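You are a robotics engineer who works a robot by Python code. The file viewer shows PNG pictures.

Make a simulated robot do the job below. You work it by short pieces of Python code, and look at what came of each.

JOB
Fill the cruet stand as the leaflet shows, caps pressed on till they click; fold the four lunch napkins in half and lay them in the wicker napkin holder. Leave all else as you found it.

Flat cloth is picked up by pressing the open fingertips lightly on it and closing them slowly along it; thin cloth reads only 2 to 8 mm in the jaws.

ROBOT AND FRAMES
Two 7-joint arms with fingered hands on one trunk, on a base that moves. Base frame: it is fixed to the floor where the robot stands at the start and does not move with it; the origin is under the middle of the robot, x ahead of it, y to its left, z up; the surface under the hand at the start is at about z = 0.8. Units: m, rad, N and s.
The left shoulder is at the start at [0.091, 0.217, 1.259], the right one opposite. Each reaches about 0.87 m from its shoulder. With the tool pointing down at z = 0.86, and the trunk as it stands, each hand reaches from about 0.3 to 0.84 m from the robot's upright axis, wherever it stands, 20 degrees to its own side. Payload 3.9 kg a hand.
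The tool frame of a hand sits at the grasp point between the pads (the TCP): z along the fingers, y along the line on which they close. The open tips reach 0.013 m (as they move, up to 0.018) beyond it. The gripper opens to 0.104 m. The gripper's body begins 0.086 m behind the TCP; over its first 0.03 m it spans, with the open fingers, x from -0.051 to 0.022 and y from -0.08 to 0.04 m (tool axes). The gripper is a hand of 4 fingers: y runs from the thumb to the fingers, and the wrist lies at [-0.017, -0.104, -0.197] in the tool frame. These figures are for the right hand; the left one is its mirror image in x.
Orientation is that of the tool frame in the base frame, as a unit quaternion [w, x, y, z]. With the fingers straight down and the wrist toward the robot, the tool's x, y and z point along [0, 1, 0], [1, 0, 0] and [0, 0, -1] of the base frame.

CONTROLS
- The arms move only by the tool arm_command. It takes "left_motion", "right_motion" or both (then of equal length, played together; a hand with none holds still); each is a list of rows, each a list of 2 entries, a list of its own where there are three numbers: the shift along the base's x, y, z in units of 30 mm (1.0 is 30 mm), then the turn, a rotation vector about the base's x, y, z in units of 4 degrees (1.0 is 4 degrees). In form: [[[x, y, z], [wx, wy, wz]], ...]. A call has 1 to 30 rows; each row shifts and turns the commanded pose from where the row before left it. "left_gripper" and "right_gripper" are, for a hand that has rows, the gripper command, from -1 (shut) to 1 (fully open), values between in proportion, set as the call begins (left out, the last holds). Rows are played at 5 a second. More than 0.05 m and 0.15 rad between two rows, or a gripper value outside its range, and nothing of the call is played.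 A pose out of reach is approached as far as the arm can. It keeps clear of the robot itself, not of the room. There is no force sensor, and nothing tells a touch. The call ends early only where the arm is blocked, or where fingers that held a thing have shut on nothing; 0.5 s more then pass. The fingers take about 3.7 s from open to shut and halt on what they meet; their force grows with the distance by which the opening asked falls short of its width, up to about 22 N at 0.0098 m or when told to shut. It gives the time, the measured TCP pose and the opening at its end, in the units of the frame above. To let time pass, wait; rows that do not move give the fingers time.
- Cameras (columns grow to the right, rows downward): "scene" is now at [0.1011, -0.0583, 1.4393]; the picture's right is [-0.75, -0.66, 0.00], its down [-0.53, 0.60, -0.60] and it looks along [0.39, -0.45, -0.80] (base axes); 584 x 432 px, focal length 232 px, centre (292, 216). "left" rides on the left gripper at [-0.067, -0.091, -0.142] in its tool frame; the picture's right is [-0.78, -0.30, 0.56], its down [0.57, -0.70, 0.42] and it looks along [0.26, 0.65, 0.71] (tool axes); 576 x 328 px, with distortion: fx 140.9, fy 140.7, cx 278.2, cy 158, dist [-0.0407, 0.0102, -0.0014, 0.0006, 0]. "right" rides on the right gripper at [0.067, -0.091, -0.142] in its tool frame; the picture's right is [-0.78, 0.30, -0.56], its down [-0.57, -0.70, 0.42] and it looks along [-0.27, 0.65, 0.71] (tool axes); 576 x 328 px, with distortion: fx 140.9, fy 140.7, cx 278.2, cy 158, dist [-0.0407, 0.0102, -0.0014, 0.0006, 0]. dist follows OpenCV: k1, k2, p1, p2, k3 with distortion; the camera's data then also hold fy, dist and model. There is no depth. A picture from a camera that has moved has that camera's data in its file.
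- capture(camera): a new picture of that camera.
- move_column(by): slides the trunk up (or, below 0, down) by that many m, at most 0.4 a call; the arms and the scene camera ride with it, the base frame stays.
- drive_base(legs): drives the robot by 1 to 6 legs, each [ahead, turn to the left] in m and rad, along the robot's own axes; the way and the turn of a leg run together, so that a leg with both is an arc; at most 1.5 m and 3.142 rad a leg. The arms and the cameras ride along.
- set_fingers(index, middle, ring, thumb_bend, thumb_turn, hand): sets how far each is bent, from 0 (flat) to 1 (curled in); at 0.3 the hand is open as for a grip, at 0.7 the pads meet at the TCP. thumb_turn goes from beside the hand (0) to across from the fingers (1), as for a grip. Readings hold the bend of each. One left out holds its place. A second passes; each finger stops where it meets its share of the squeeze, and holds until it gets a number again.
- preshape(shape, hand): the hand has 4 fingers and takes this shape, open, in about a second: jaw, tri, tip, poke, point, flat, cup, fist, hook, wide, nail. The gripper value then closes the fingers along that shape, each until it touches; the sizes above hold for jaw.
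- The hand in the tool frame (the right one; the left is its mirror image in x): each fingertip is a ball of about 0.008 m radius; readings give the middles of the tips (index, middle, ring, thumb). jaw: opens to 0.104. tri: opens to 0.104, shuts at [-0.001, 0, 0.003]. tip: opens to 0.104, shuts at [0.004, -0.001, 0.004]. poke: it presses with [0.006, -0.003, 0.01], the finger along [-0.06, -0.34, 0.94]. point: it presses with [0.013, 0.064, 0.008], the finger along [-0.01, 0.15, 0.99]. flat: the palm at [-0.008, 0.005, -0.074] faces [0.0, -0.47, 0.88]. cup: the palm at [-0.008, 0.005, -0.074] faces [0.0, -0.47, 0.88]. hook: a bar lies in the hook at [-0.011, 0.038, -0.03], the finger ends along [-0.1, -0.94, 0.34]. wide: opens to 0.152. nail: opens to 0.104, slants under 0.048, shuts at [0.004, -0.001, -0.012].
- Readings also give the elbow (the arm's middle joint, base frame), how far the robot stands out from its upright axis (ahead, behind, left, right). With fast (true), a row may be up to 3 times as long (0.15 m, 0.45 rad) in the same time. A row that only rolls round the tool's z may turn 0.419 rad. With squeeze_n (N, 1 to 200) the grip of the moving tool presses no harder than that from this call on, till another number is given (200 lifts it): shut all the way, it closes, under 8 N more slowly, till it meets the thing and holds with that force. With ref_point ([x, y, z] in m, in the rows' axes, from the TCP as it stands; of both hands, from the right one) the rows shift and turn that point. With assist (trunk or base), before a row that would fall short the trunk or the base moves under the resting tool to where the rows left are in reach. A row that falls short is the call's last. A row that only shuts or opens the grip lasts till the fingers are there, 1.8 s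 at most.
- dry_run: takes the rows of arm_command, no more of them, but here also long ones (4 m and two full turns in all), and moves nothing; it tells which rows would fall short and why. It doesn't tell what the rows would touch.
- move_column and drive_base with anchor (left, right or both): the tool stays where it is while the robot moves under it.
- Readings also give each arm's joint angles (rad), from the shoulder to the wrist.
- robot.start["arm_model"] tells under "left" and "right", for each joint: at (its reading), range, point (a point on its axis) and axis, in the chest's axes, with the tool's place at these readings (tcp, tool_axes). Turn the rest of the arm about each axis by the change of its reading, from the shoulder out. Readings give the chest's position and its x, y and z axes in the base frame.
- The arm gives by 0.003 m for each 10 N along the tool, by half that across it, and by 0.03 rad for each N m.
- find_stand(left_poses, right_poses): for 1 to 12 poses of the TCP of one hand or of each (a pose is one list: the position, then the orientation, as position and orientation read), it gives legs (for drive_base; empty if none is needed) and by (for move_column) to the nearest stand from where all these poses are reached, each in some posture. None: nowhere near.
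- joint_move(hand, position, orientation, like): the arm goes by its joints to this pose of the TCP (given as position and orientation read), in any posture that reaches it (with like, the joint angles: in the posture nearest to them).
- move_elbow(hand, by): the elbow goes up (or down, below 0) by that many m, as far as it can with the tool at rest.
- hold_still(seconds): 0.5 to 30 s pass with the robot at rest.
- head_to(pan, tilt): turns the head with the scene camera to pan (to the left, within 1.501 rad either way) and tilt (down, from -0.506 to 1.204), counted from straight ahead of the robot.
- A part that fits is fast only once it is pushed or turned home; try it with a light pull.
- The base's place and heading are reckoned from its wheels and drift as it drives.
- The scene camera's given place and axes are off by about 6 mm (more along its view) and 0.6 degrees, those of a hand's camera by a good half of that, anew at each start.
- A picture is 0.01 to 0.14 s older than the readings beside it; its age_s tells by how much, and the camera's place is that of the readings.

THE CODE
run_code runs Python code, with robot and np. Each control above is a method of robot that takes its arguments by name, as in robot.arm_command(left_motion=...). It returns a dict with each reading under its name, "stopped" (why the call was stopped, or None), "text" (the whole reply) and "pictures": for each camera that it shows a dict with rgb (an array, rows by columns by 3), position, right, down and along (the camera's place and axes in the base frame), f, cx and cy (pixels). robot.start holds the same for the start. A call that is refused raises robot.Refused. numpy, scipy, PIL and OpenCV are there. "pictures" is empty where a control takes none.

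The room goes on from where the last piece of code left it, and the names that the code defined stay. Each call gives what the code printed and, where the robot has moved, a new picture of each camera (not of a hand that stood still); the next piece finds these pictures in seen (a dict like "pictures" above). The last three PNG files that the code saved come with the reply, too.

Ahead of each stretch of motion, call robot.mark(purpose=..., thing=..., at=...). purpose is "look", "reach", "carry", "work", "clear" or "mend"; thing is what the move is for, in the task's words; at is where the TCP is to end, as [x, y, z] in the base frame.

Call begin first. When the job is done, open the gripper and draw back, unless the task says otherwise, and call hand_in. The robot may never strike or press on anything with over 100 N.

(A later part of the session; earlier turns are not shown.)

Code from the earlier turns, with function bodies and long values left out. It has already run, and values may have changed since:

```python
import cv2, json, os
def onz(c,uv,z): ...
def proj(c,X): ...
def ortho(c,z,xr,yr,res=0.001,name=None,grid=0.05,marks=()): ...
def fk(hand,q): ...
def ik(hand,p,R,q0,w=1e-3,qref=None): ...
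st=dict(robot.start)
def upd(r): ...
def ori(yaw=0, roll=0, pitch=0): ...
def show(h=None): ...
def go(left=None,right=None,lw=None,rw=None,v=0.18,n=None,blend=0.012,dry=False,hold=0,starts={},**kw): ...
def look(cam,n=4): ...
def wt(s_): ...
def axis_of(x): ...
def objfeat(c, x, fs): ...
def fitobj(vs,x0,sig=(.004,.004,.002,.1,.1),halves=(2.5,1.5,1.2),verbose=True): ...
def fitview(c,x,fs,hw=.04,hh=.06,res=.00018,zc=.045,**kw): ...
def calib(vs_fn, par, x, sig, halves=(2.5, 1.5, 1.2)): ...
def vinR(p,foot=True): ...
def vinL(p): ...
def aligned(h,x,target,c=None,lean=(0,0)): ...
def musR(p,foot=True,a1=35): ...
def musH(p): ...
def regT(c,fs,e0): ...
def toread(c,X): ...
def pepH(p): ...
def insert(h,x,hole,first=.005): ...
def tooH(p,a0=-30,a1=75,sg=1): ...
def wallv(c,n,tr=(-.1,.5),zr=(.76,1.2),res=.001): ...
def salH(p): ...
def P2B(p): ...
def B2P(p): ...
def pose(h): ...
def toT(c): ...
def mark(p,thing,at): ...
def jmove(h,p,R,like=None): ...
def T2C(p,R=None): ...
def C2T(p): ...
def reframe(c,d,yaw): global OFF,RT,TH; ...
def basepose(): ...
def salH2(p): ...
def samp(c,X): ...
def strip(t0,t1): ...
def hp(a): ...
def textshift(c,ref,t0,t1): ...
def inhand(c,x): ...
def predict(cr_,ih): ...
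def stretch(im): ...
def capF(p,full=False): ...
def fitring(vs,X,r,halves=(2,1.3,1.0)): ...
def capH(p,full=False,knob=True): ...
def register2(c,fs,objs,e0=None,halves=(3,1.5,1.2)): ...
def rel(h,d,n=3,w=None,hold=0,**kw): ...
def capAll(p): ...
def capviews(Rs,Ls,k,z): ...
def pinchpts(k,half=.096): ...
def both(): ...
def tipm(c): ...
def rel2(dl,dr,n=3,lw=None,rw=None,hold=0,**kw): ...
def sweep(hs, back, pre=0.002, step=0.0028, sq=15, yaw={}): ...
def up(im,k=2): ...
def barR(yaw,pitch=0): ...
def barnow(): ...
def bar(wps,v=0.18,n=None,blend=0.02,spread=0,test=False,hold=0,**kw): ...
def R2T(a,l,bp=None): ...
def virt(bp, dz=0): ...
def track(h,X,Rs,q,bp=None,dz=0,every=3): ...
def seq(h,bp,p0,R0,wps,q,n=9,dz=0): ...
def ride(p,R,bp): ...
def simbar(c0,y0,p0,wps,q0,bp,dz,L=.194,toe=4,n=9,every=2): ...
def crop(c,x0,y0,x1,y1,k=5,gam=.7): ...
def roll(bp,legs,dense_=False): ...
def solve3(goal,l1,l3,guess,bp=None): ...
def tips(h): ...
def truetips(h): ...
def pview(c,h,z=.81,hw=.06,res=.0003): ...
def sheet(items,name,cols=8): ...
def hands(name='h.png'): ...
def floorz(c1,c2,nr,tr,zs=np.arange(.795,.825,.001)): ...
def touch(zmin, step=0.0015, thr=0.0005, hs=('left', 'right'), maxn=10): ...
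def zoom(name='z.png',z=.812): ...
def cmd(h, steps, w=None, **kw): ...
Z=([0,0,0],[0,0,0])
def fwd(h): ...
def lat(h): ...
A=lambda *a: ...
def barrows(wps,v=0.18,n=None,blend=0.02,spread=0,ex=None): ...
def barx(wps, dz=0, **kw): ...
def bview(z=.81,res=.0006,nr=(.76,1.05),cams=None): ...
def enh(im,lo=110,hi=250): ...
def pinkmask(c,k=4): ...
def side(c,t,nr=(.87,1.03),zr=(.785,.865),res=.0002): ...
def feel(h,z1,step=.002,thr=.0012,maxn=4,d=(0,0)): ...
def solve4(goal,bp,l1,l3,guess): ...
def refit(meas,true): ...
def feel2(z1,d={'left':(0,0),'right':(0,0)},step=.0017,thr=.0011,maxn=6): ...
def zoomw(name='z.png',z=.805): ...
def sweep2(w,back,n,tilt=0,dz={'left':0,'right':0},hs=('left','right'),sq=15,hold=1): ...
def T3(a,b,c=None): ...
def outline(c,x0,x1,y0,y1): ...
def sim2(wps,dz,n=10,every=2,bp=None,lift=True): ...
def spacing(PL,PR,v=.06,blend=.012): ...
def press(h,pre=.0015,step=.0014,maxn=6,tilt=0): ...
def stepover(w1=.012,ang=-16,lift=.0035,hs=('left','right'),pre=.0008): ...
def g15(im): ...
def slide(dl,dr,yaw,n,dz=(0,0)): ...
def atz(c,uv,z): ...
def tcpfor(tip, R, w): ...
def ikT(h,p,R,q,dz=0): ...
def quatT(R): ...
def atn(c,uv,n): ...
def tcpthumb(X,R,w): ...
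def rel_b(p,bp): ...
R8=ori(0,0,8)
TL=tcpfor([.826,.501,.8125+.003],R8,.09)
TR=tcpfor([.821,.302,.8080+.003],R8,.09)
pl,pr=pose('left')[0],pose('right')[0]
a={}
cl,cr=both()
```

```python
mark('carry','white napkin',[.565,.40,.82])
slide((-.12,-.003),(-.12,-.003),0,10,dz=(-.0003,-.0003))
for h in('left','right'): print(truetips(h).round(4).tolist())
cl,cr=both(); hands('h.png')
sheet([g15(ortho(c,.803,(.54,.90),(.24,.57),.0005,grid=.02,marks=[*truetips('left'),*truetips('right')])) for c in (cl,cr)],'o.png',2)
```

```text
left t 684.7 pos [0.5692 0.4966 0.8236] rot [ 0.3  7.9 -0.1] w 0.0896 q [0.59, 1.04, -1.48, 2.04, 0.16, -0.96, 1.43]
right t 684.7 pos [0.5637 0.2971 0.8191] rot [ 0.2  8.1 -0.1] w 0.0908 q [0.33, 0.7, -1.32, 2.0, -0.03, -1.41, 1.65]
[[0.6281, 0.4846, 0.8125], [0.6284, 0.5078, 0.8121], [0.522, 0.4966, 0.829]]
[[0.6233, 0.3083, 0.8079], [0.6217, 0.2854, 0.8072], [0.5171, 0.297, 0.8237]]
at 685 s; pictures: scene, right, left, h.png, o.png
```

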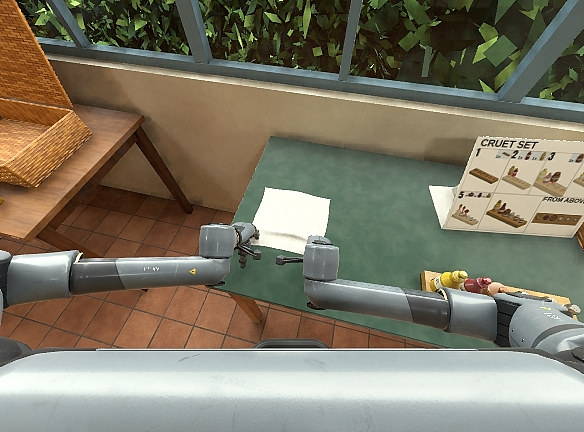

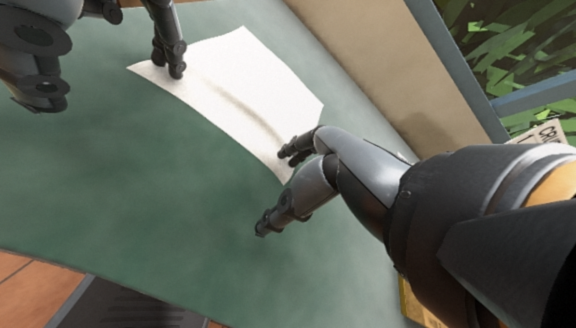

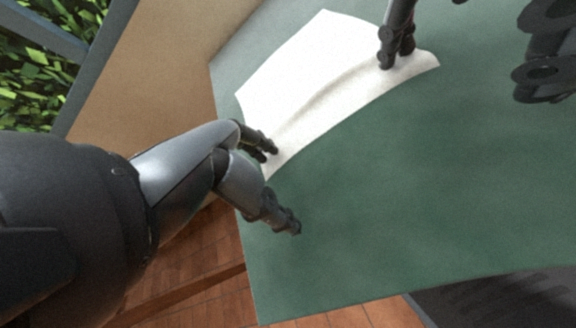

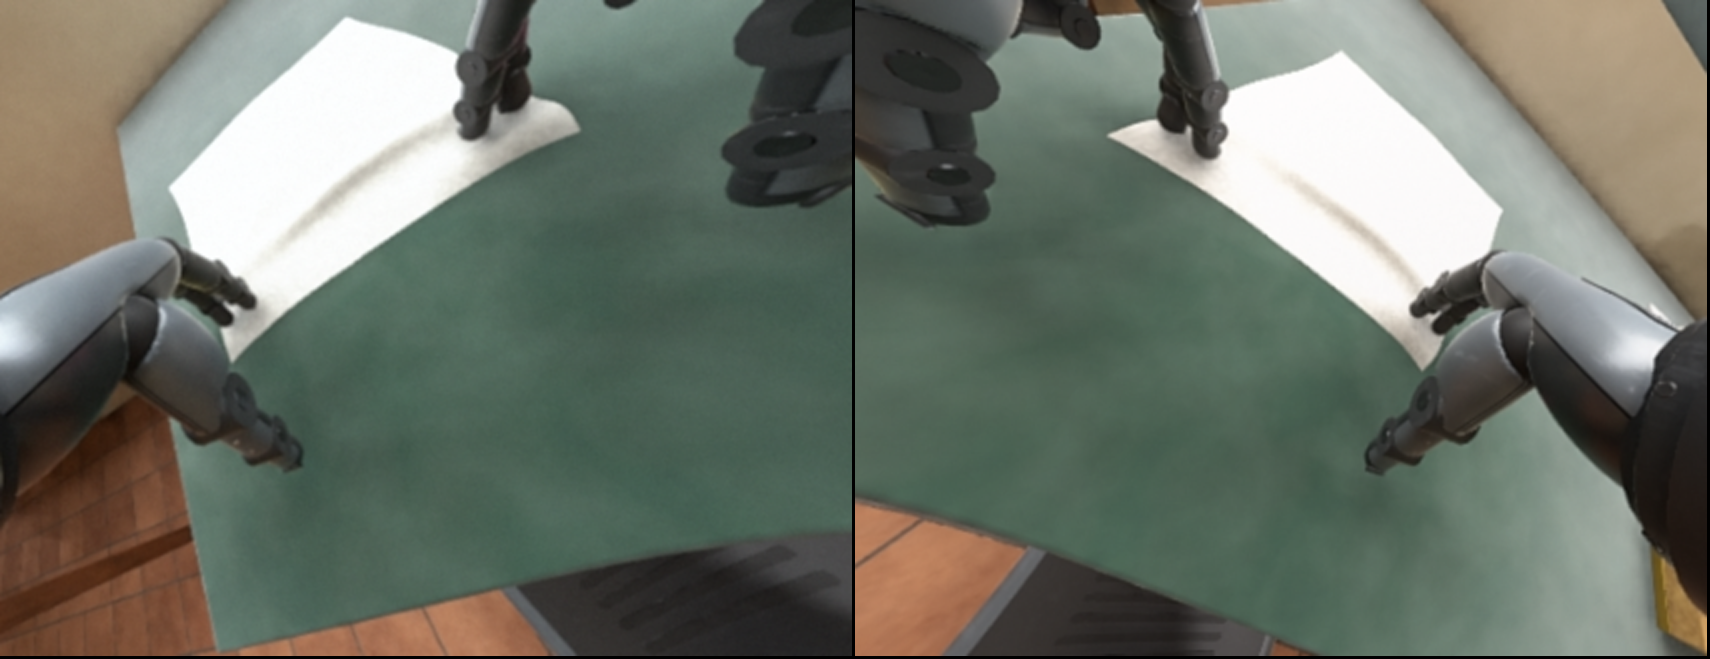

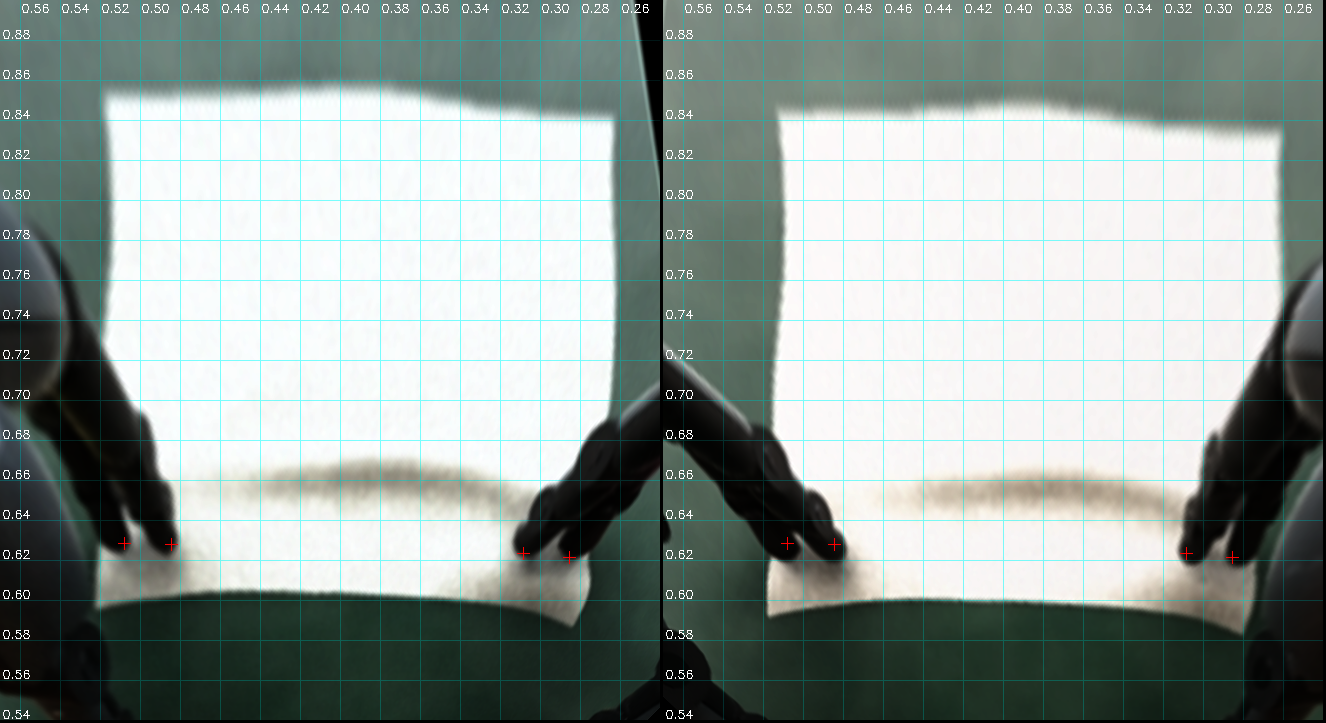

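```python
Rg=ori(-2,0,-36)
bp=basepose(); print(bp, st['chest position'])
for l in(-.175,-.25):
    b=roll(bp,[[l,0]]); print('base',b.round(3))
    for dz in(0,-.12):
        cp,cR=virt(b,dz)
        for h,t_ in(('left',.468),('right',.253)):
            q=np.array(st[h+'_joint angles'])
            for X,R in(([.38,t_,.83],R8),([.38,t_,.87],ori(0,0,-5)),([.37,t_,.86],ori(0,0,-20)),([.37,t_,.83],ori(0,0,-30)),([.378,t_,.797],Rg),([.42,t_,.81],Rg),([.42,t_,.86],Rg)):
                for w in(.02,.005,.002): q,e=ik(h,cR.T@(np.array(X)-cp),cR.T@R,q,w=w)
                pts=fk(h,q)[2]@cR.T+cp
                print(dz,h[0],X,q.round(2),round(e,4),'elb',pts[3].round(2),'wr',pts[5].round(2))
```

```text
[0.17487465 0.28520705 0.19335919] [0.2782, 0.1902, 1.3055]
base [0.003 0.252 0.193]
0 l [0.38, 0.468, 0.83] [ 0.56  1.1  -1.48  2.1   0.14 -0.96  1.45] 0.0 elb [0.11 0.74 1.18] wr [0.3  0.48 1.04]
0 l [0.38, 0.468, 0.87] [ 0.44  1.18 -1.43  2.2  -0.23 -0.95  1.61] 0.0 elb [0.08 0.75 1.19] wr [0.26 0.48 1.06]
0 l [0.37, 0.468, 0.86] [ 0.29  1.16 -1.44  2.07 -0.77 -0.92  1.93] 0.0 elb [0.05 0.74 1.17] wr [0.2  0.48 1.01]
0 l [0.37, 0.468, 0.83] [ 0.26  1.07 -1.48  1.86 -1.11 -0.97  2.19] 0.0 elb [0.05 0.73 1.15] wr [0.18 0.48 0.95]
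0 l [0.378, 0.468, 0.797] [ 0.28  0.97 -1.52  1.64 -1.31 -1.    2.4 ] 0.0 elb [0.06 0.71 1.13] wr [0.18 0.49 0.89]
0 l [0.42, 0.468, 0.81] [ 0.34  0.95 -1.49  1.63 -1.23 -0.93  2.36] 0.0 elb [0.08 0.71 1.13] wr [0.22 0.49 0.91]
0 l [0.42, 0.468, 0.86] [ 0.35  1.06 -1.46  1.82 -1.14 -0.94  2.24] 0.0 elb [0.07 0.73 1.15] wr [0.22 0.49 0.96]
0 r [0.38, 0.253, 0.83] [ 0.31  0.74 -1.32  2.08 -0.05 -1.44  1.65] 0.0 elb [ 0.24 -0.1   1.09] wr [0.3  0.24 1.04]
0 r [0.38, 0.253, 0.87] [ 0.29  0.76 -1.4   2.15 -0.33 -1.53  1.73] 0.0 elb [ 0.23 -0.11  1.09] wr [0.26 0.24 1.06]
0 r [0.37, 0.253, 0.86] [ 0.27  0.72 -1.55  2.01 -0.69 -1.57  1.89] 0.0 elb [ 0.22 -0.1   1.08] wr [0.2  0.24 1.01]
0 r [0.37, 0.253, 0.83] [ 0.26  0.65 -1.62  1.79 -0.88 -1.59  2.05] 0.0 elb [ 0.22 -0.08  1.07] wr [0.18 0.24 0.95]
0 r [0.378, 0.253, 0.797] [ 0.26  0.55 -1.65  1.57 -0.95 -1.61  2.18] 0.0 elb [ 0.21 -0.06  1.05] wr [0.18 0.24 0.89]
0 r [0.42, 0.253, 0.81] [ 0.31  0.58 -1.6   1.59 -0.9  -1.55  2.15] 0.0 elb [ 0.23 -0.06  1.06] wr [0.22 0.24 0.91]
0 r [0.42, 0.253, 0.86] [ 0.33  0.65 -1.57  1.78 -0.88 -1.6   2.03] 0.0 elb [ 0.24 -0.08  1.07] wr [0.22 0.24 0.96]
-0.12 l [0.38, 0.468, 0.83] [ 0.7   1.31 -1.37  2.44  0.4  -1.12  1.38] 0.0 elb [0.11 0.76 1.13] wr [0.3  0.48 1.04]
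-0.12 l [0.38, 0.468, 0.87] [-0.02  0.98 -0.74  2.51  0.05 -1.25  0.98] 0.0 elb [-0.    0.71  1.01] wr [0.26 0.48 1.06]
-0.12 l [0.37, 0.468, 0.86] [-0.3   0.96 -0.74  2.45 -0.46 -0.91  1.13] 0.0 elb [-0.07  0.69  1.01] wr [0.2  0.48 1.01]
-0.12 l [0.37, 0.468, 0.83] [-0.45  0.85 -0.69  2.26 -0.91 -0.62  1.4 ] 0.0 elb [-0.11  0.66  1.  ] wr [0.18 0.48 0.95]
-0.12 l [0.378, 0.468, 0.797] [-0.42  0.84 -0.67  2.06 -1.33 -0.5   1.85] 0.0 elb [-0.1   0.66  0.99] wr [0.18 0.49 0.89]
-0.12 l [0.42, 0.468, 0.81] [-0.28  0.82 -0.72  2.04 -1.11 -0.53  1.68] 0.0 elb [-0.07  0.67  0.98] wr [0.22 0.49 0.91]
-0.12 l [0.42, 0.468, 0.86] [-0.24  0.92 -0.73  2.21 -0.91 -0.64  1.54] 0.0 elb [-0.06  0.69  1.  ] wr [0.22 0.49 0.96]
-0.12 r [0.38, 0.253, 0.83] [ 0.37  0.77 -1.18  2.39  0.11 -1.74  1.57] 0.0 elb [ 0.26 -0.1   0.98] wr [0.3  0.24 1.04]
-0.12 r [0.38, 0.253, 0.87] [ 0.41  0.78 -1.3   2.46 -0.16 -1.83  1.61] 0.0 elb [ 0.27 -0.1   0.99] wr [0.26 0.24 1.06]
-0.12 r [0.37, 0.253, 0.86] [ 0.41  0.77 -1.53  2.37 -0.56 -1.82  1.72] 0.0 elb [ 0.26 -0.1   0.98] wr [0.2  0.24 1.01]
-0.12 r [0.37, 0.253, 0.83] [ 0.4   0.75 -1.65  2.2  -0.78 -1.8   1.85] 0.0 elb [ 0.25 -0.1   0.97] wr [0.18 0.24 0.95]
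-0.12 r [0.378, 0.253, 0.797] [ 0.39  0.69 -1.68  2.01 -0.87 -1.8   1.96] 0.0 elb [ 0.25 -0.09  0.96] wr [0.18 0.24 0.89]
-0.12 r [0.42, 0.253, 0.81] [ 0.44  0.73 -1.61  2.03 -0.79 -1.74  1.94] 0.0 elb [ 0.27 -0.09  0.98] wr [0.22 0.24 0.91]
-0.12 r [0.42, 0.253, 0.86] [ 0.47  0.76 -1.58  2.18 -0.76 -1.8   1.83] 0.0 elb [ 0.28 -0.1   0.99] wr [0.22 0.24 0.96]
base [-0.07   0.237  0.193]
0 l [0.38, 0.468, 0.83] [ 0.69  1.01 -1.45  1.91  0.33 -0.89  1.33] 0.0 elb [0.08 0.71 1.18] wr [0.3  0.48 1.04]
0 l [0.38, 0.468, 0.87] [ 0.55  1.09 -1.37  2.03 -0.03 -0.87  1.5 ] 0.0 elb [0.04 0.72 1.18] wr [0.26 0.48 1.06]
0 l [0.37, 0.468, 0.86] [ 0.35  1.07 -1.33  1.93 -0.61 -0.8   1.82] 0.0 elb [-0.    0.72  1.16] wr [0.2  0.48 1.01]
0 l [0.37, 0.468, 0.83] [ 0.31  0.99 -1.35  1.73 -1.02 -0.81  2.15] 0.0 elb [-0.01  0.7   1.14] wr [0.18 0.48 0.95]
0 l [0.378, 0.468, 0.797] [ 0.34  0.9  -1.41  1.5  -1.28 -0.84  2.42] 0.0 elb [0.01 0.69 1.12] wr [0.18 0.49 0.89]
0 l [0.42, 0.468, 0.81] [ 0.41  0.86 -1.38  1.46 -1.21 -0.77  2.39] 0.0 elb [0.03 0.68 1.12] wr [0.22 0.49 0.91]
0 l [0.42, 0.468, 0.86] [ 0.41  0.97 -1.35  1.66 -1.08 -0.78  2.24] 0.0 elb [0.02 0.7  1.14] wr [0.22 0.49 0.96]
0 r [0.38, 0.253, 0.83] [ 0.43  0.68 -1.24  1.91  0.1  -1.37  1.57] 0.0 elb [ 0.2  -0.09  1.09] wr [0.3  0.24 1.04]
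0 r [0.38, 0.253, 0.87] [ 0.4   0.71 -1.3   2.01 -0.17 -1.44  1.66] 0.0 elb [ 0.19 -0.1   1.09] wr [0.26 0.24 1.06]
0 r [0.37, 0.253, 0.86] [ 0.37  0.69 -1.44  1.91 -0.55 -1.46  1.85] 0.0 elb [ 0.18 -0.1   1.08] wr [0.2  0.24 1.01]
0 r [0.37, 0.253, 0.83] [ 0.36  0.62 -1.53  1.71 -0.76 -1.46  2.02] 0.0 elb [ 0.17 -0.08  1.07] wr [0.18 0.24 0.95]
0 r [0.378, 0.253, 0.797] [ 0.36  0.52 -1.57  1.48 -0.86 -1.48  2.16] 0.0 elb [ 0.17 -0.06  1.06] wr [0.18 0.24 0.89]
0 r [0.42, 0.253, 0.81] [ 0.41  0.54 -1.52  1.47 -0.8  -1.42  2.14] 0.0 elb [ 0.18 -0.06  1.07] wr [0.22 0.24 0.91]
0 r [0.42, 0.253, 0.86] [ 0.43  0.62 -1.49  1.67 -0.77 -1.48  2.02] 0.0 elb [ 0.19 -0.08  1.08] wr [0.22 0.24 0.96]
-0.12 l [0.38, 0.468, 0.83] [ 0.82  1.2  -1.33  2.22  0.58 -1.06  1.26] 0.0 elb [0.07 0.73 1.13] wr [0.3  0.48 1.04]
-0.12 l [0.38, 0.468, 0.87] [ 0.71  1.3  -1.28  2.35  0.26 -1.02  1.41] 0.0 elb [0.04 0.75 1.13] wr [0.26 0.48 1.06]
-0.12 l [0.37, 0.468, 0.86] [ 0.47  1.3  -1.27  2.31 -0.31 -0.94  1.66] 0.0 elb [-0.    0.75  1.11] wr [0.2  0.48 1.01]
-0.12 l [0.37, 0.468, 0.83] [ 0.35  1.22 -1.29  2.15 -0.73 -0.89  1.9 ] 0.0 elb [-0.01  0.74  1.08] wr [0.18 0.48 0.95]
-0.12 l [0.378, 0.468, 0.797] [ 0.33  1.15 -1.31  1.96 -1.01 -0.85  2.11] 0.0 elb [-0.01  0.73  1.05] wr [0.18 0.49 0.89]
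-0.12 l [0.42, 0.468, 0.81] [ 0.41  1.1  -1.29  1.91 -0.91 -0.8   2.06] 0.0 elb [0.01 0.72 1.05] wr [0.22 0.49 0.91]
-0.12 l [0.42, 0.468, 0.86] [ 0.46  1.19 -1.27  2.06 -0.77 -0.83  1.95] 0.0 elb [0.01 0.73 1.08] wr [0.22 0.49 0.96]
-0.12 r [0.38, 0.253, 0.83] [ 0.5   0.74 -1.08  2.21  0.27 -1.65  1.49] 0.0 elb [ 0.22 -0.1   0.99] wr [0.3  0.24 1.04]
-0.12 r [0.38, 0.253, 0.87] [ 0.51  0.76 -1.17  2.31  0.01 -1.71  1.55] 0.0 elb [ 0.22 -0.1   1.  ] wr [0.26 0.24 1.06]
-0.12 r [0.37, 0.253, 0.86] [ 0.48  0.77 -1.37  2.26 -0.39 -1.69  1.68] 0.0 elb [ 0.21 -0.11  0.99] wr [0.2  0.24 1.01]
-0.12 r [0.37, 0.253, 0.83] [ 0.47  0.75 -1.5   2.11 -0.64 -1.65  1.82] 0.0 elb [ 0.2  -0.11  0.98] wr [0.18 0.24 0.95]
-0.12 r [0.378, 0.253, 0.797] [ 0.46  0.68 -1.55  1.92 -0.75 -1.66  1.94] 0.0 elb [ 0.2  -0.09  0.97] wr [0.18 0.24 0.89]
-0.12 r [0.42, 0.253, 0.81] [ 0.51  0.71 -1.49  1.91 -0.68 -1.59  1.92] 0.0 elb [ 0.21 -0.09  0.98] wr [0.22 0.24 0.91]
-0.12 r [0.42, 0.253, 0.86] [ 0.54  0.75 -1.44  2.05 -0.63 -1.65  1.82] 0.0 elb [ 0.22 -0.1   1.  ] wr [0.22 0.24 0.96]
at 685 s; pictures: none, as the robot has not moved
```

```python
mark('carry','white napkin',[.40,.365,.82])
r=upd(robot.drive_base(legs=[[-.17,0]])); print(r['stopped'],r['text'][:300],basepose()); show()
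for h in('left','right'): print(truetips(h).round(4).tolist())
cs=look('scene'); cl,cr=both(); hands('h.png')
sheet([g15(ortho(c,.802,(.38,.72),(.20,.54),.0005,grid=.02,marks=[*truetips('left'),*truetips('right')])) for c in (cl,cr)],'o.png',2)
```

```text
None time: 686.7
left_position: [0.558, 0.2602, 0.8235]
left_orientation: [-0.061, 0.837, 0.543, -0.036]
left_width: 0.0876
left_shape: tri
left_bend: [0.35, 0.39, 0.95, 0.36, 0.98]
left_fingertips: [[-0.0116, 0.0519, 0.004], [0.0107, 0.0481, 0.0039], [0.0302, -0.0068, -0.0542], [-0.0001, -0.0544, 0.0021 [0.00872771 0.25325201 0.19035919]
left t 686.7 pos [0.3997 0.4618 0.8235] rot [ 0.3  8.1 -0.1] w 0.0876 q [0.59, 1.04, -1.48, 2.05, 0.17, -0.96, 1.43]
right t 686.7 pos [0.3941 0.2628 0.819 ] rot [ 0.1  8.3 -0.2] w 0.0888 q [0.33, 0.69, -1.32, 2.01, -0.03, -1.42, 1.65]
[[0.4575, 0.4502, 0.8121], [0.4538, 0.4725, 0.8129], [0.3526, 0.4617, 0.8291]]
[[0.4537, 0.2739, 0.8076], [0.4469, 0.2522, 0.8075], [0.3475, 0.2628, 0.8238]]
at 687 s; pictures: scene, right, left, h.png, o.png
```

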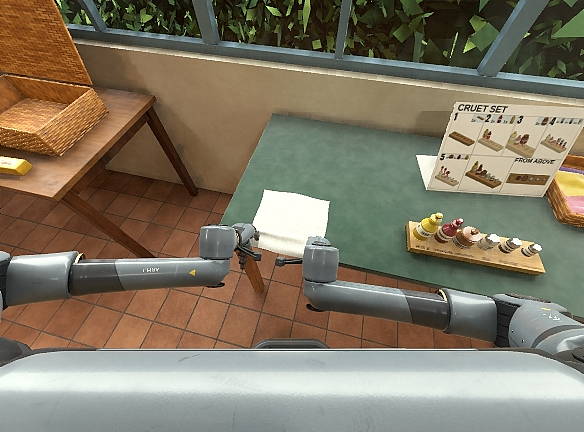

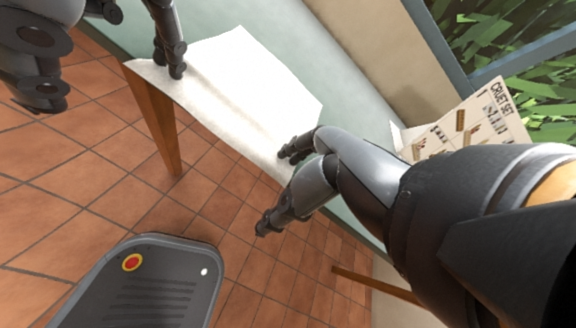

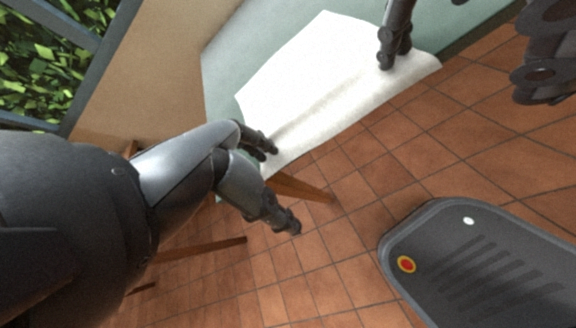

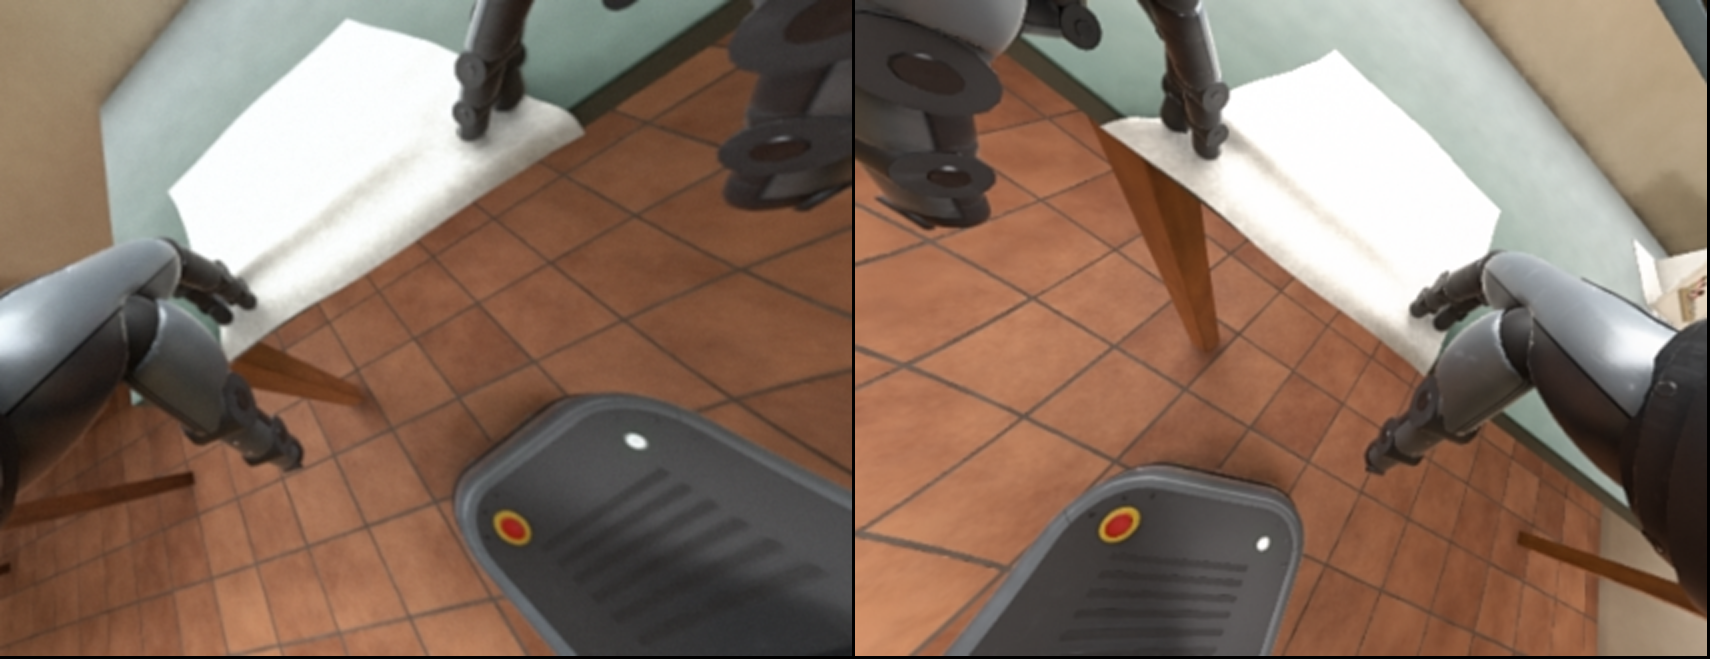

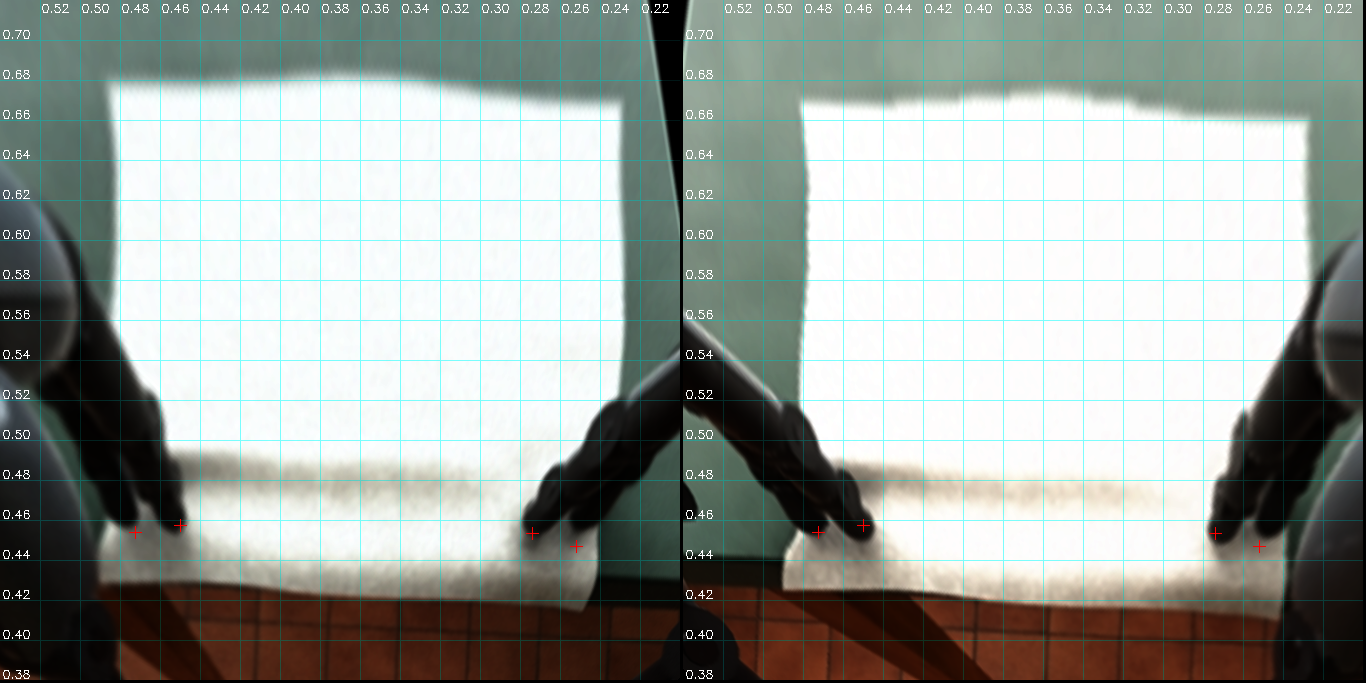

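```python
mark('carry','white napkin',[.386,.362,.82])
slide((-.012,0),(-.0105,0),0,3)
for h in('left','right'): print(truetips(h).round(4).tolist())
cl,cr=both()
sheet([crop(cl,230,130,400,230,5,1.5),crop(cr,150,130,320,230,5,1.5),crop(cl,340,10,510,110,5,1.5),crop(cr,80,20,250,120,5,1.5)],'h.png',2)
sheet([g15(ortho(c,.802,(.38,.52),(.20,.54),.0004,grid=.02,marks=[*truetips('left'),*truetips('right')])) for c in (cl,cr)],'o.png',2)
```

```text
left t 688.6 pos [0.39   0.4617 0.8242] rot [ 0.4  7.8 -0.1] w 0.0904 q [0.56, 1.06, -1.48, 2.08, 0.12, -0.97, 1.45]
right t 688.6 pos [0.3855 0.2629 0.819 ] rot [ 0.1  7.9 -0.2] w 0.0916 q [0.31, 0.7, -1.33, 2.02, -0.06, -1.43, 1.66]
[[0.4479, 0.4501, 0.8131], [0.4497, 0.4726, 0.8126], [0.3428, 0.4617, 0.8295]]
[[0.4453, 0.2739, 0.808], [0.4447, 0.2512, 0.8074], [0.3389, 0.2629, 0.8234]]
at 689 s; pictures: scene, right, left, h.png, o.png
```

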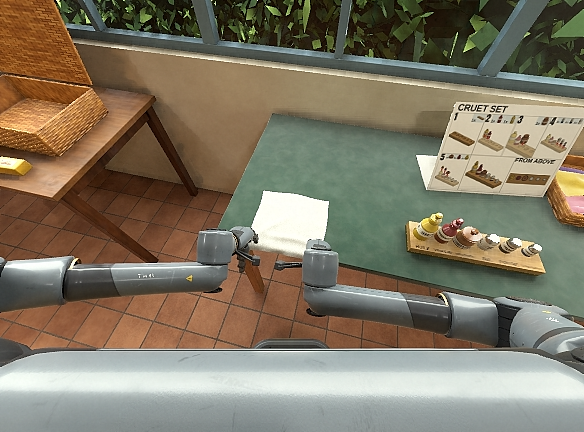

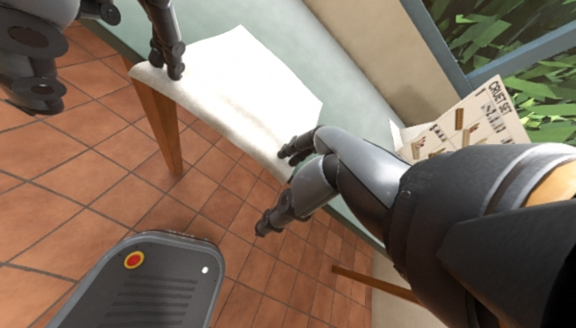

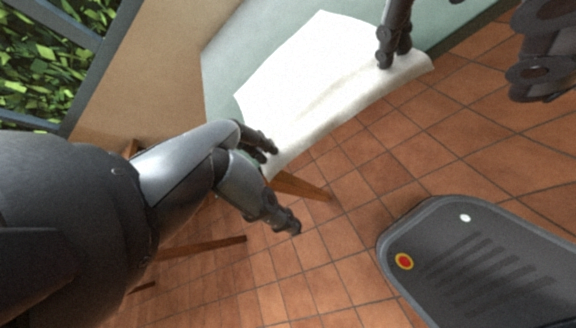

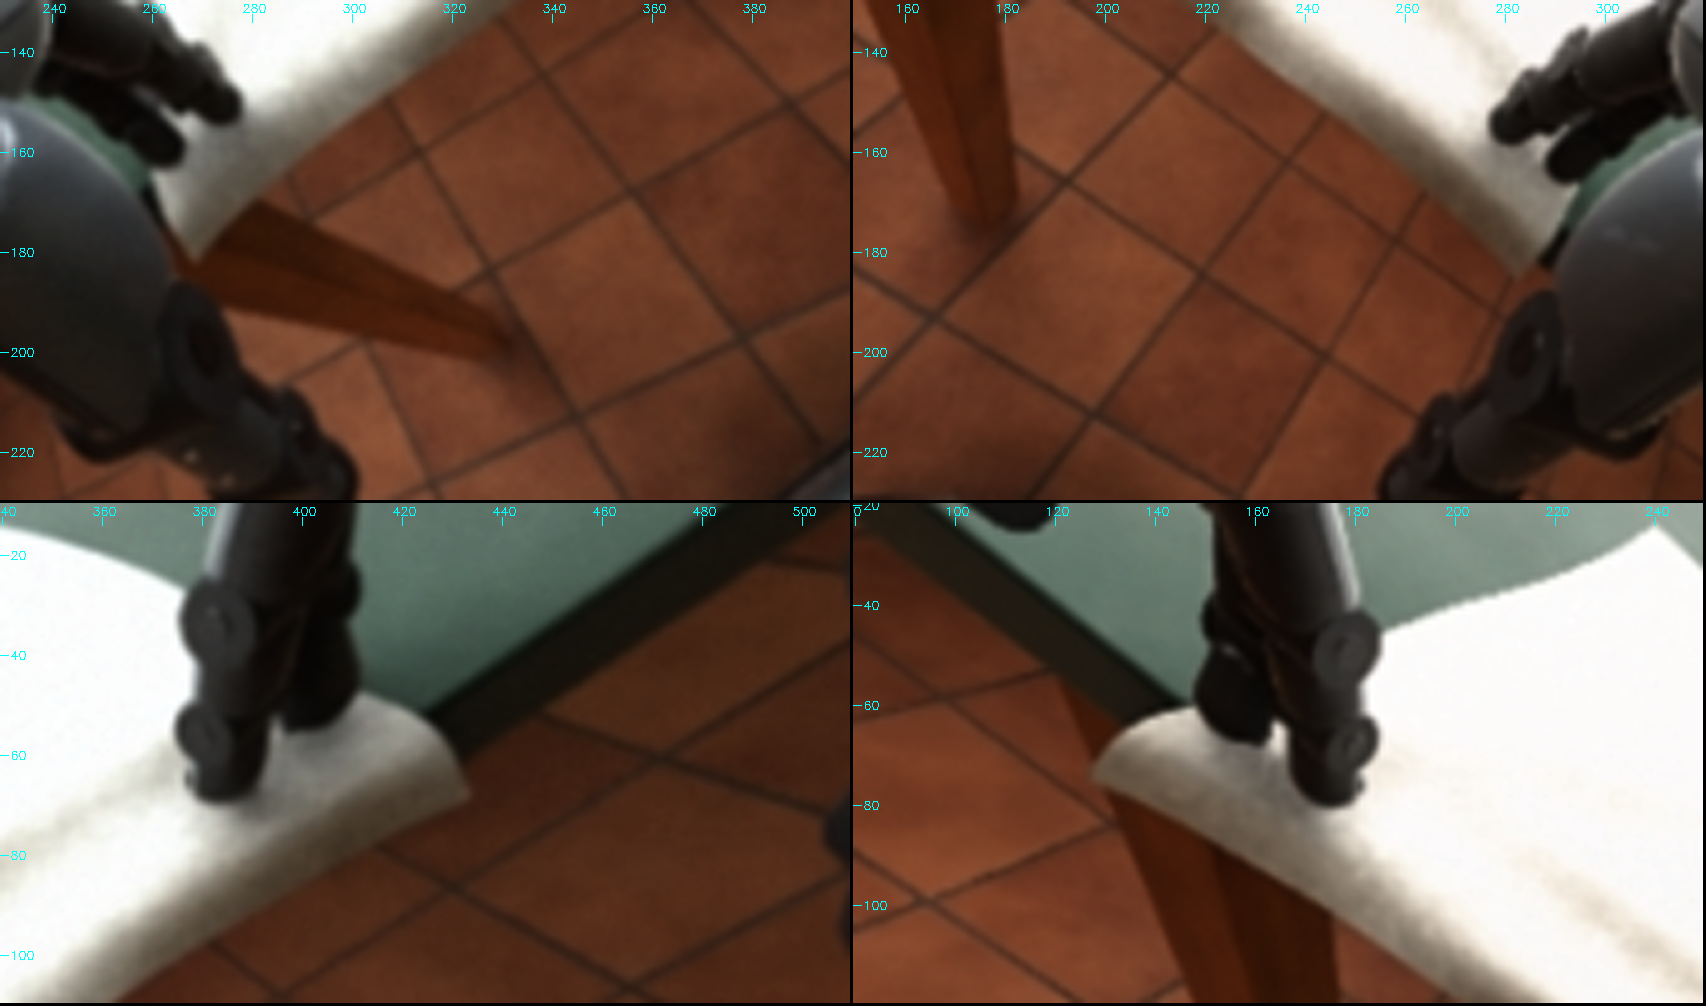

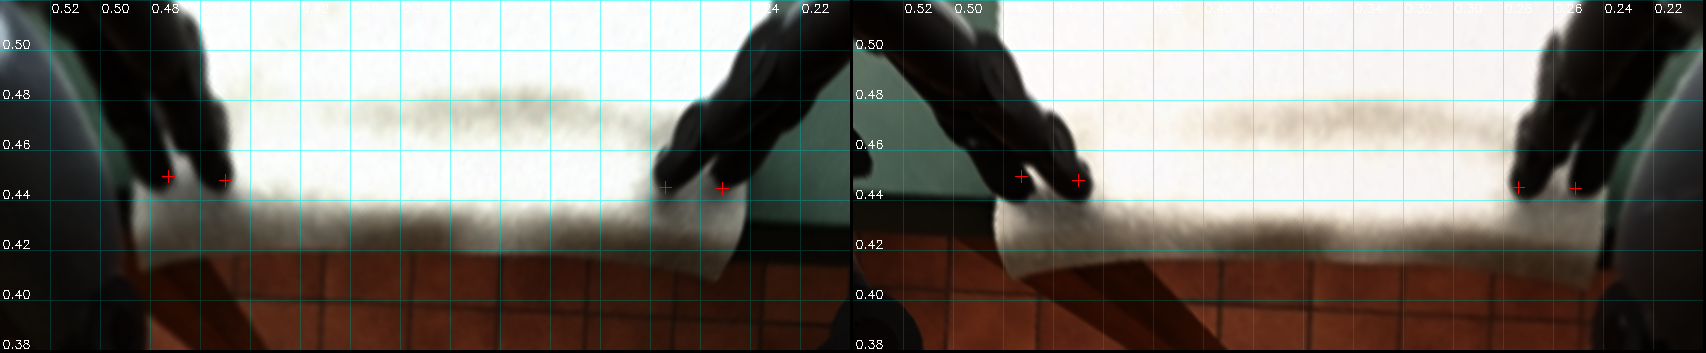

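```python
CL=T3((268.3,182.3),(127,74)); CR=T3((433.3,68.3),(282.3,184.7))
print(onz(cr,(146,60.5),.801),onz(cr,(98,20),.801),onz(cl,(424.5,51),.801),onz(cl,(480,15),.801),onz(cl,(259,167),.801),onz(cr,(292,175),.801))
print(st['chest position'],basepose())
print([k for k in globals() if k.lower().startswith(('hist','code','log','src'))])
```

```text
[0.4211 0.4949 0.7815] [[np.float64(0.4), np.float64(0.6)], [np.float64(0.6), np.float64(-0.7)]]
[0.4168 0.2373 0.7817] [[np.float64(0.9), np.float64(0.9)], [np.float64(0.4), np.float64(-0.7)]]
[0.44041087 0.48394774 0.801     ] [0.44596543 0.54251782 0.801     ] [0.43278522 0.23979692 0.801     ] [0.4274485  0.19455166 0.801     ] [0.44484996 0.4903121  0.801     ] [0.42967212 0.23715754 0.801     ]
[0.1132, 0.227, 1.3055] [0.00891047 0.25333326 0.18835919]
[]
at 689 s; pictures: none, as the robot has not moved
```

```python
Rg=ori(-2,0,-36); wg=.066
eL,eR=.4405,.432; tL,tR=.470,.257
A_L=tcpthumb([eL-.048,tL+.001,.7705],Rg,wg); A_R=tcpthumb([eR-.048,tR+.001,.7645],Rg,wg)
def swing(h,A,t_,z):
    p=pose(h)[0]; W=[(p+[0,0,.016],ori(0,0,6))]
    for pt,w in((-8,.08),(-22,.07)):
        R=ori(-2*(6-pt)/42,0,pt); W.append((tcpfor([.455 if h=='left' else .449,t_,z],R,w),R))
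    return W+[(A,Rg)]
WL=swing('left',A_L,tL,.828); WR=swing('right',A_R,tR,.823)
print([w[0].round(3).tolist() for w in WL],[w[0].round(3).tolist() for w in WR])
print(spacing(WL,WR,v=.07))
d=go(left=WL,right=WR,v=.07,dry=True)
```

```text
[[0.39, 0.462, 0.84], [0.4, 0.471, 0.825], [0.407, 0.471, 0.816], [0.421, 0.47, 0.794]] [[0.386, 0.263, 0.835], [0.394, 0.258, 0.82], [0.401, 0.258, 0.811], [0.413, 0.257, 0.788]]
[0.1992, 0.1997, 0.2014, 0.204, 0.2068, 0.2096, 0.2117, 0.2128, 0.2131, 0.2131, 0.2131, 0.2131, 0.2132, 0.2132, 0.2132, 0.2132, 0.2132, 0.2133]
DRY 18 every row is in reach
left fingertips at the last pose, as now bent (base frame): [[0.615, 0.229, 0.82], [0.624, 0.25, 0.819], [0.56, 0.303, 0.832], [0.542, 0.278, 0.759]]
right fingertips at the last pose, as now bent (base frame): [[0.532, 0.059, 0.815], [0.522, 0.038, 0.815], [0.44, 0.057, 0.827], [0.448, 0.087, 0.753]]
at 689 s; pictures: scene
```

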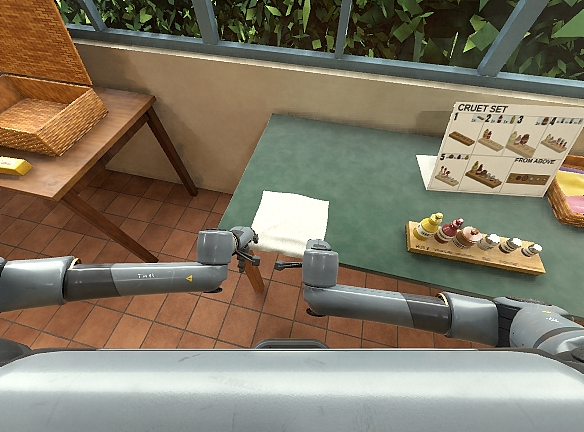

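```python
wg=.076
A_L=tcpthumb([eL-.046,tL+.001,.7705+.0025],Rg,wg); A_R=tcpthumb([eR-.046,tR+.001,.7645+.0018],Rg,wg)
def swing(h,A,t_,z):
    p=pose(h)[0]; W=[(p+[0,0,.018],ori(0,0,6))]
    for pt,w in((-8,.08),(-22,.076)):
        R=ori(-2*(6-pt)/42,0,pt); W.append((tcpfor([.457 if h=='left' else .451,t_,z],R,w),R))
    return W+[(A,Rg)]
WL=swing('left',A_L,tL,.832); WR=swing('right',A_R,tR,.826)
mark('reach','white napkin',(A_L+A_R)/2)
go(left=WL,right=WR,lw=wg,rw=wg,v=.08,hold=1)
for h in('left','right'): print(truetips(h).round(4).tolist())
cl,cr=both(); hands('h.png')
sheet([crop(cl,380,0,576,140,4,1.2),crop(cr,0,0,196,140,4,1.2)],'z2.png',2)
```

```text
left t 692.4 pos [0.4264 0.4697 0.7981] rot [ -0.9 -35.6  -1.9] w 0.074 q [0.22, 0.9, -1.33, 1.57, -1.33, -0.84, 2.36]
right t 692.4 pos [0.4181 0.2572 0.792 ] rot [ -0.5 -35.2  -2. ] w 0.074 q [0.27, 0.54, -1.57, 1.52, -0.93, -1.51, 2.16]
[[0.4727, 0.4571, 0.8221], [0.4733, 0.4786, 0.8217], [0.3967, 0.4709, 0.7685]]
[[0.4654, 0.2666, 0.8151], [0.4643, 0.2452, 0.8147], [0.3881, 0.258, 0.7623]]
at 692 s; pictures: scene, right, left, h.png, z2.png
```

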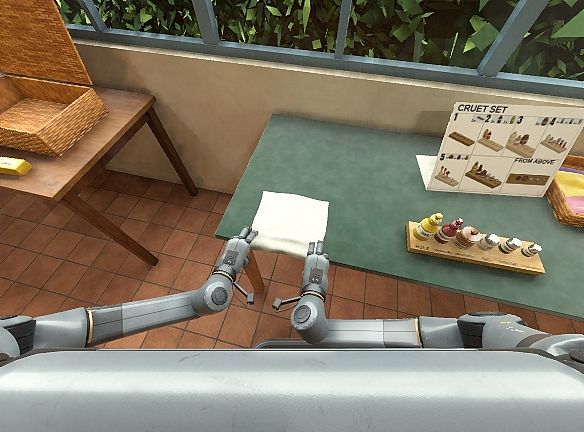

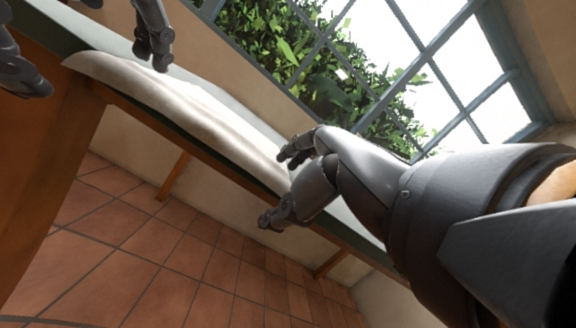

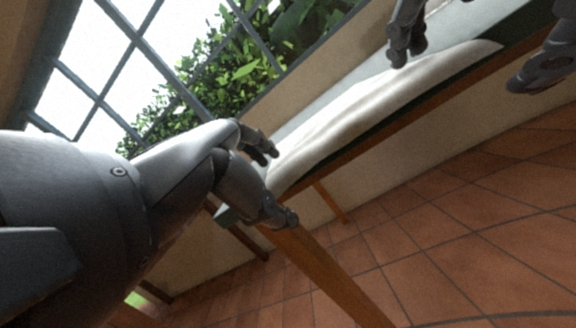

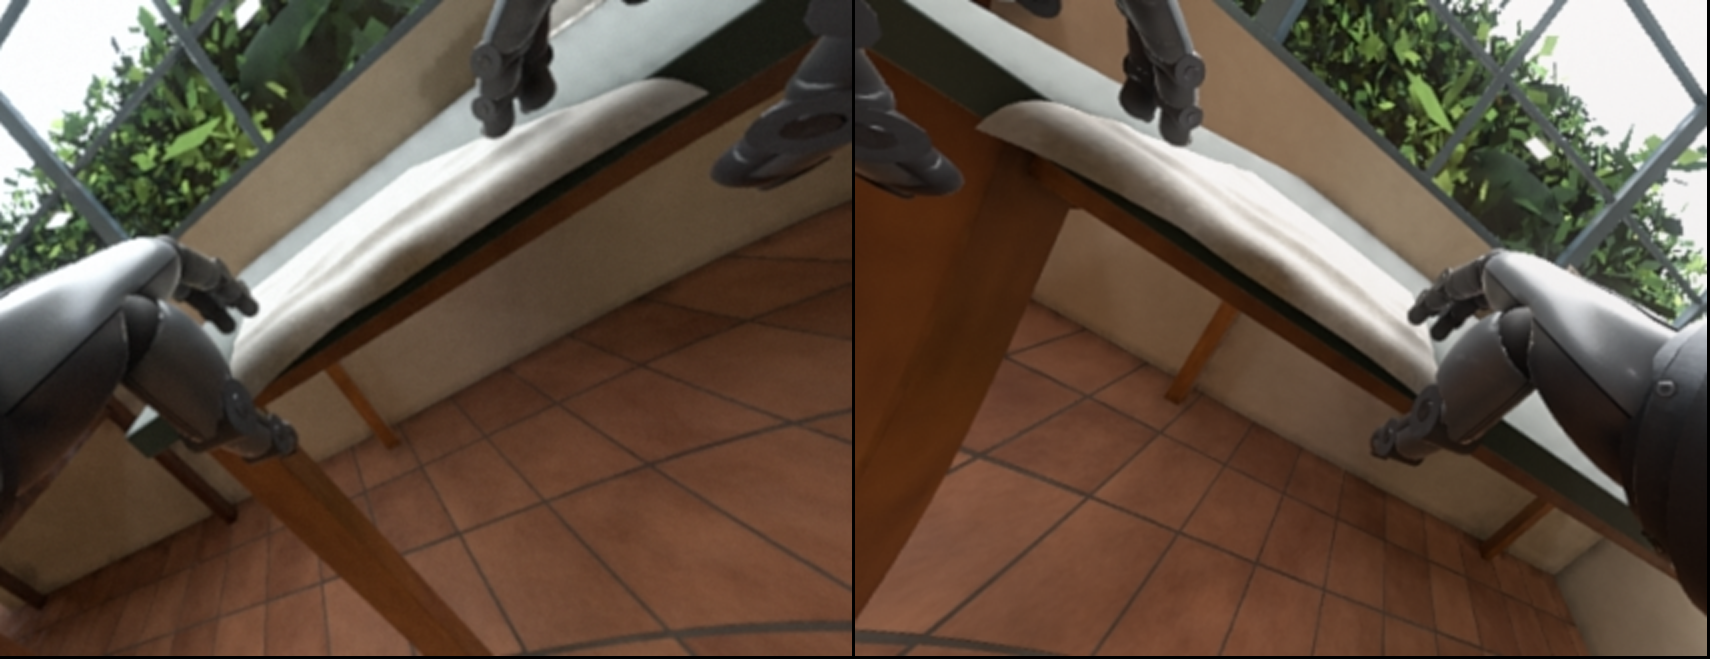

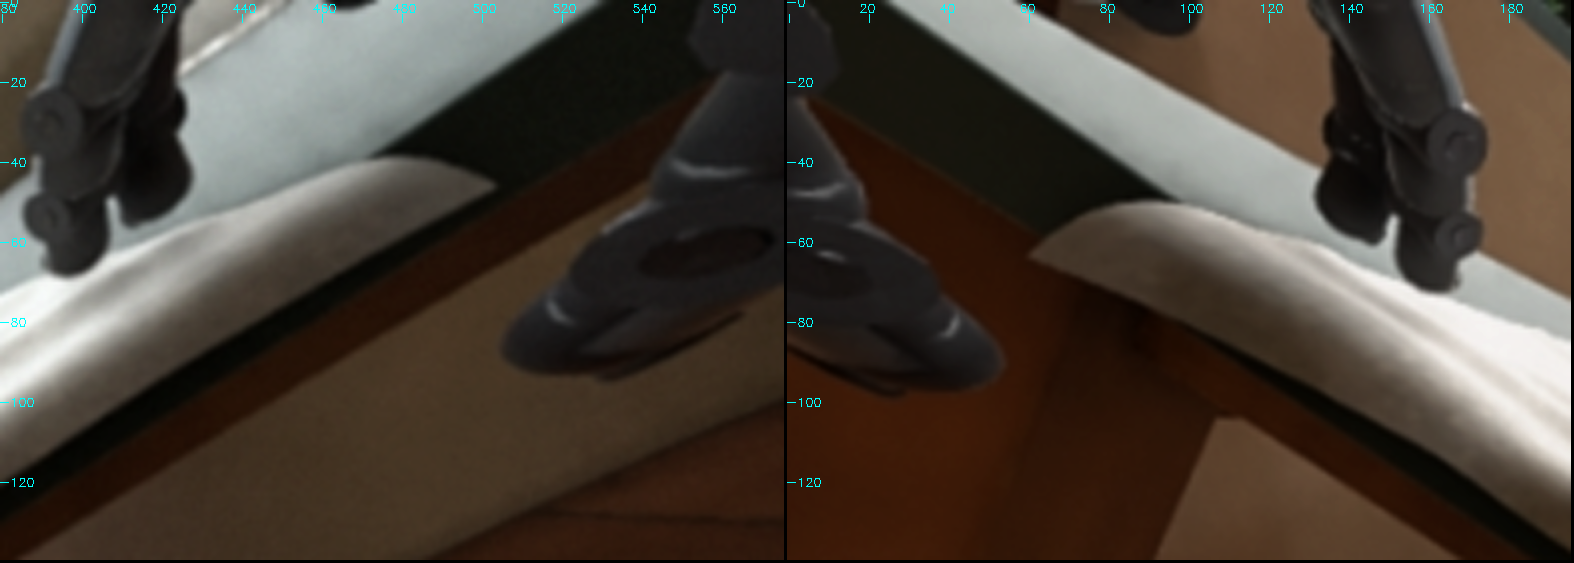

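```python
def side(c,t_,nr=(.37,.51),zr=(.74,.85),res=.00018,marks=()):
    ns=np.arange(nr[0],nr[1],res); zs=np.arange(zr[1],zr[0],-res)
    X=np.stack([ns[None]+0*zs[:,None],np.full((len(zs),len(ns)),t_),zs[:,None]+0*ns[None]],-1)
    uv=proj(c,X).astype(np.float32); im=cv2.remap(c['rgb'],uv[...,0],uv[...,1],cv2.INTER_CUBIC); im=(255*(im/255.)**.7).astype(np.uint8)
    for x in np.arange(np.ceil(nr[0]/.01)*.01,nr[1],.01):
        r=int((x-nr[0])/res); cv2.line(im,(r,0),(r,im.shape[0]),(0,140,140),1); cv2.putText(im,'%.2f'%x,(r+1,12),0,.4,(255,255,0),1)
    for z in np.arange(np.ceil(zr[0]/.01)*.01,zr[1],.01):
        r=int((zr[1]-z)/res); cv2.line(im,(0,r),(im.shape[1],r),(0,140,140),1); cv2.putText(im,'%.2f'%z,(2,r-2),0,.4,(255,255,0),1)
    for m in marks: cv2.circle(im,(int((m[0]-nr[0])/res),int((zr[1]-m[2])/res)),int(.008/res),(255,0,0),1)
    return im
sheet([side(cr,.471,marks=truetips('left')),side(cl,.258,marks=truetips('right'))],'o.png',2)
```

```text
at 692 s; pictures: o.png
```

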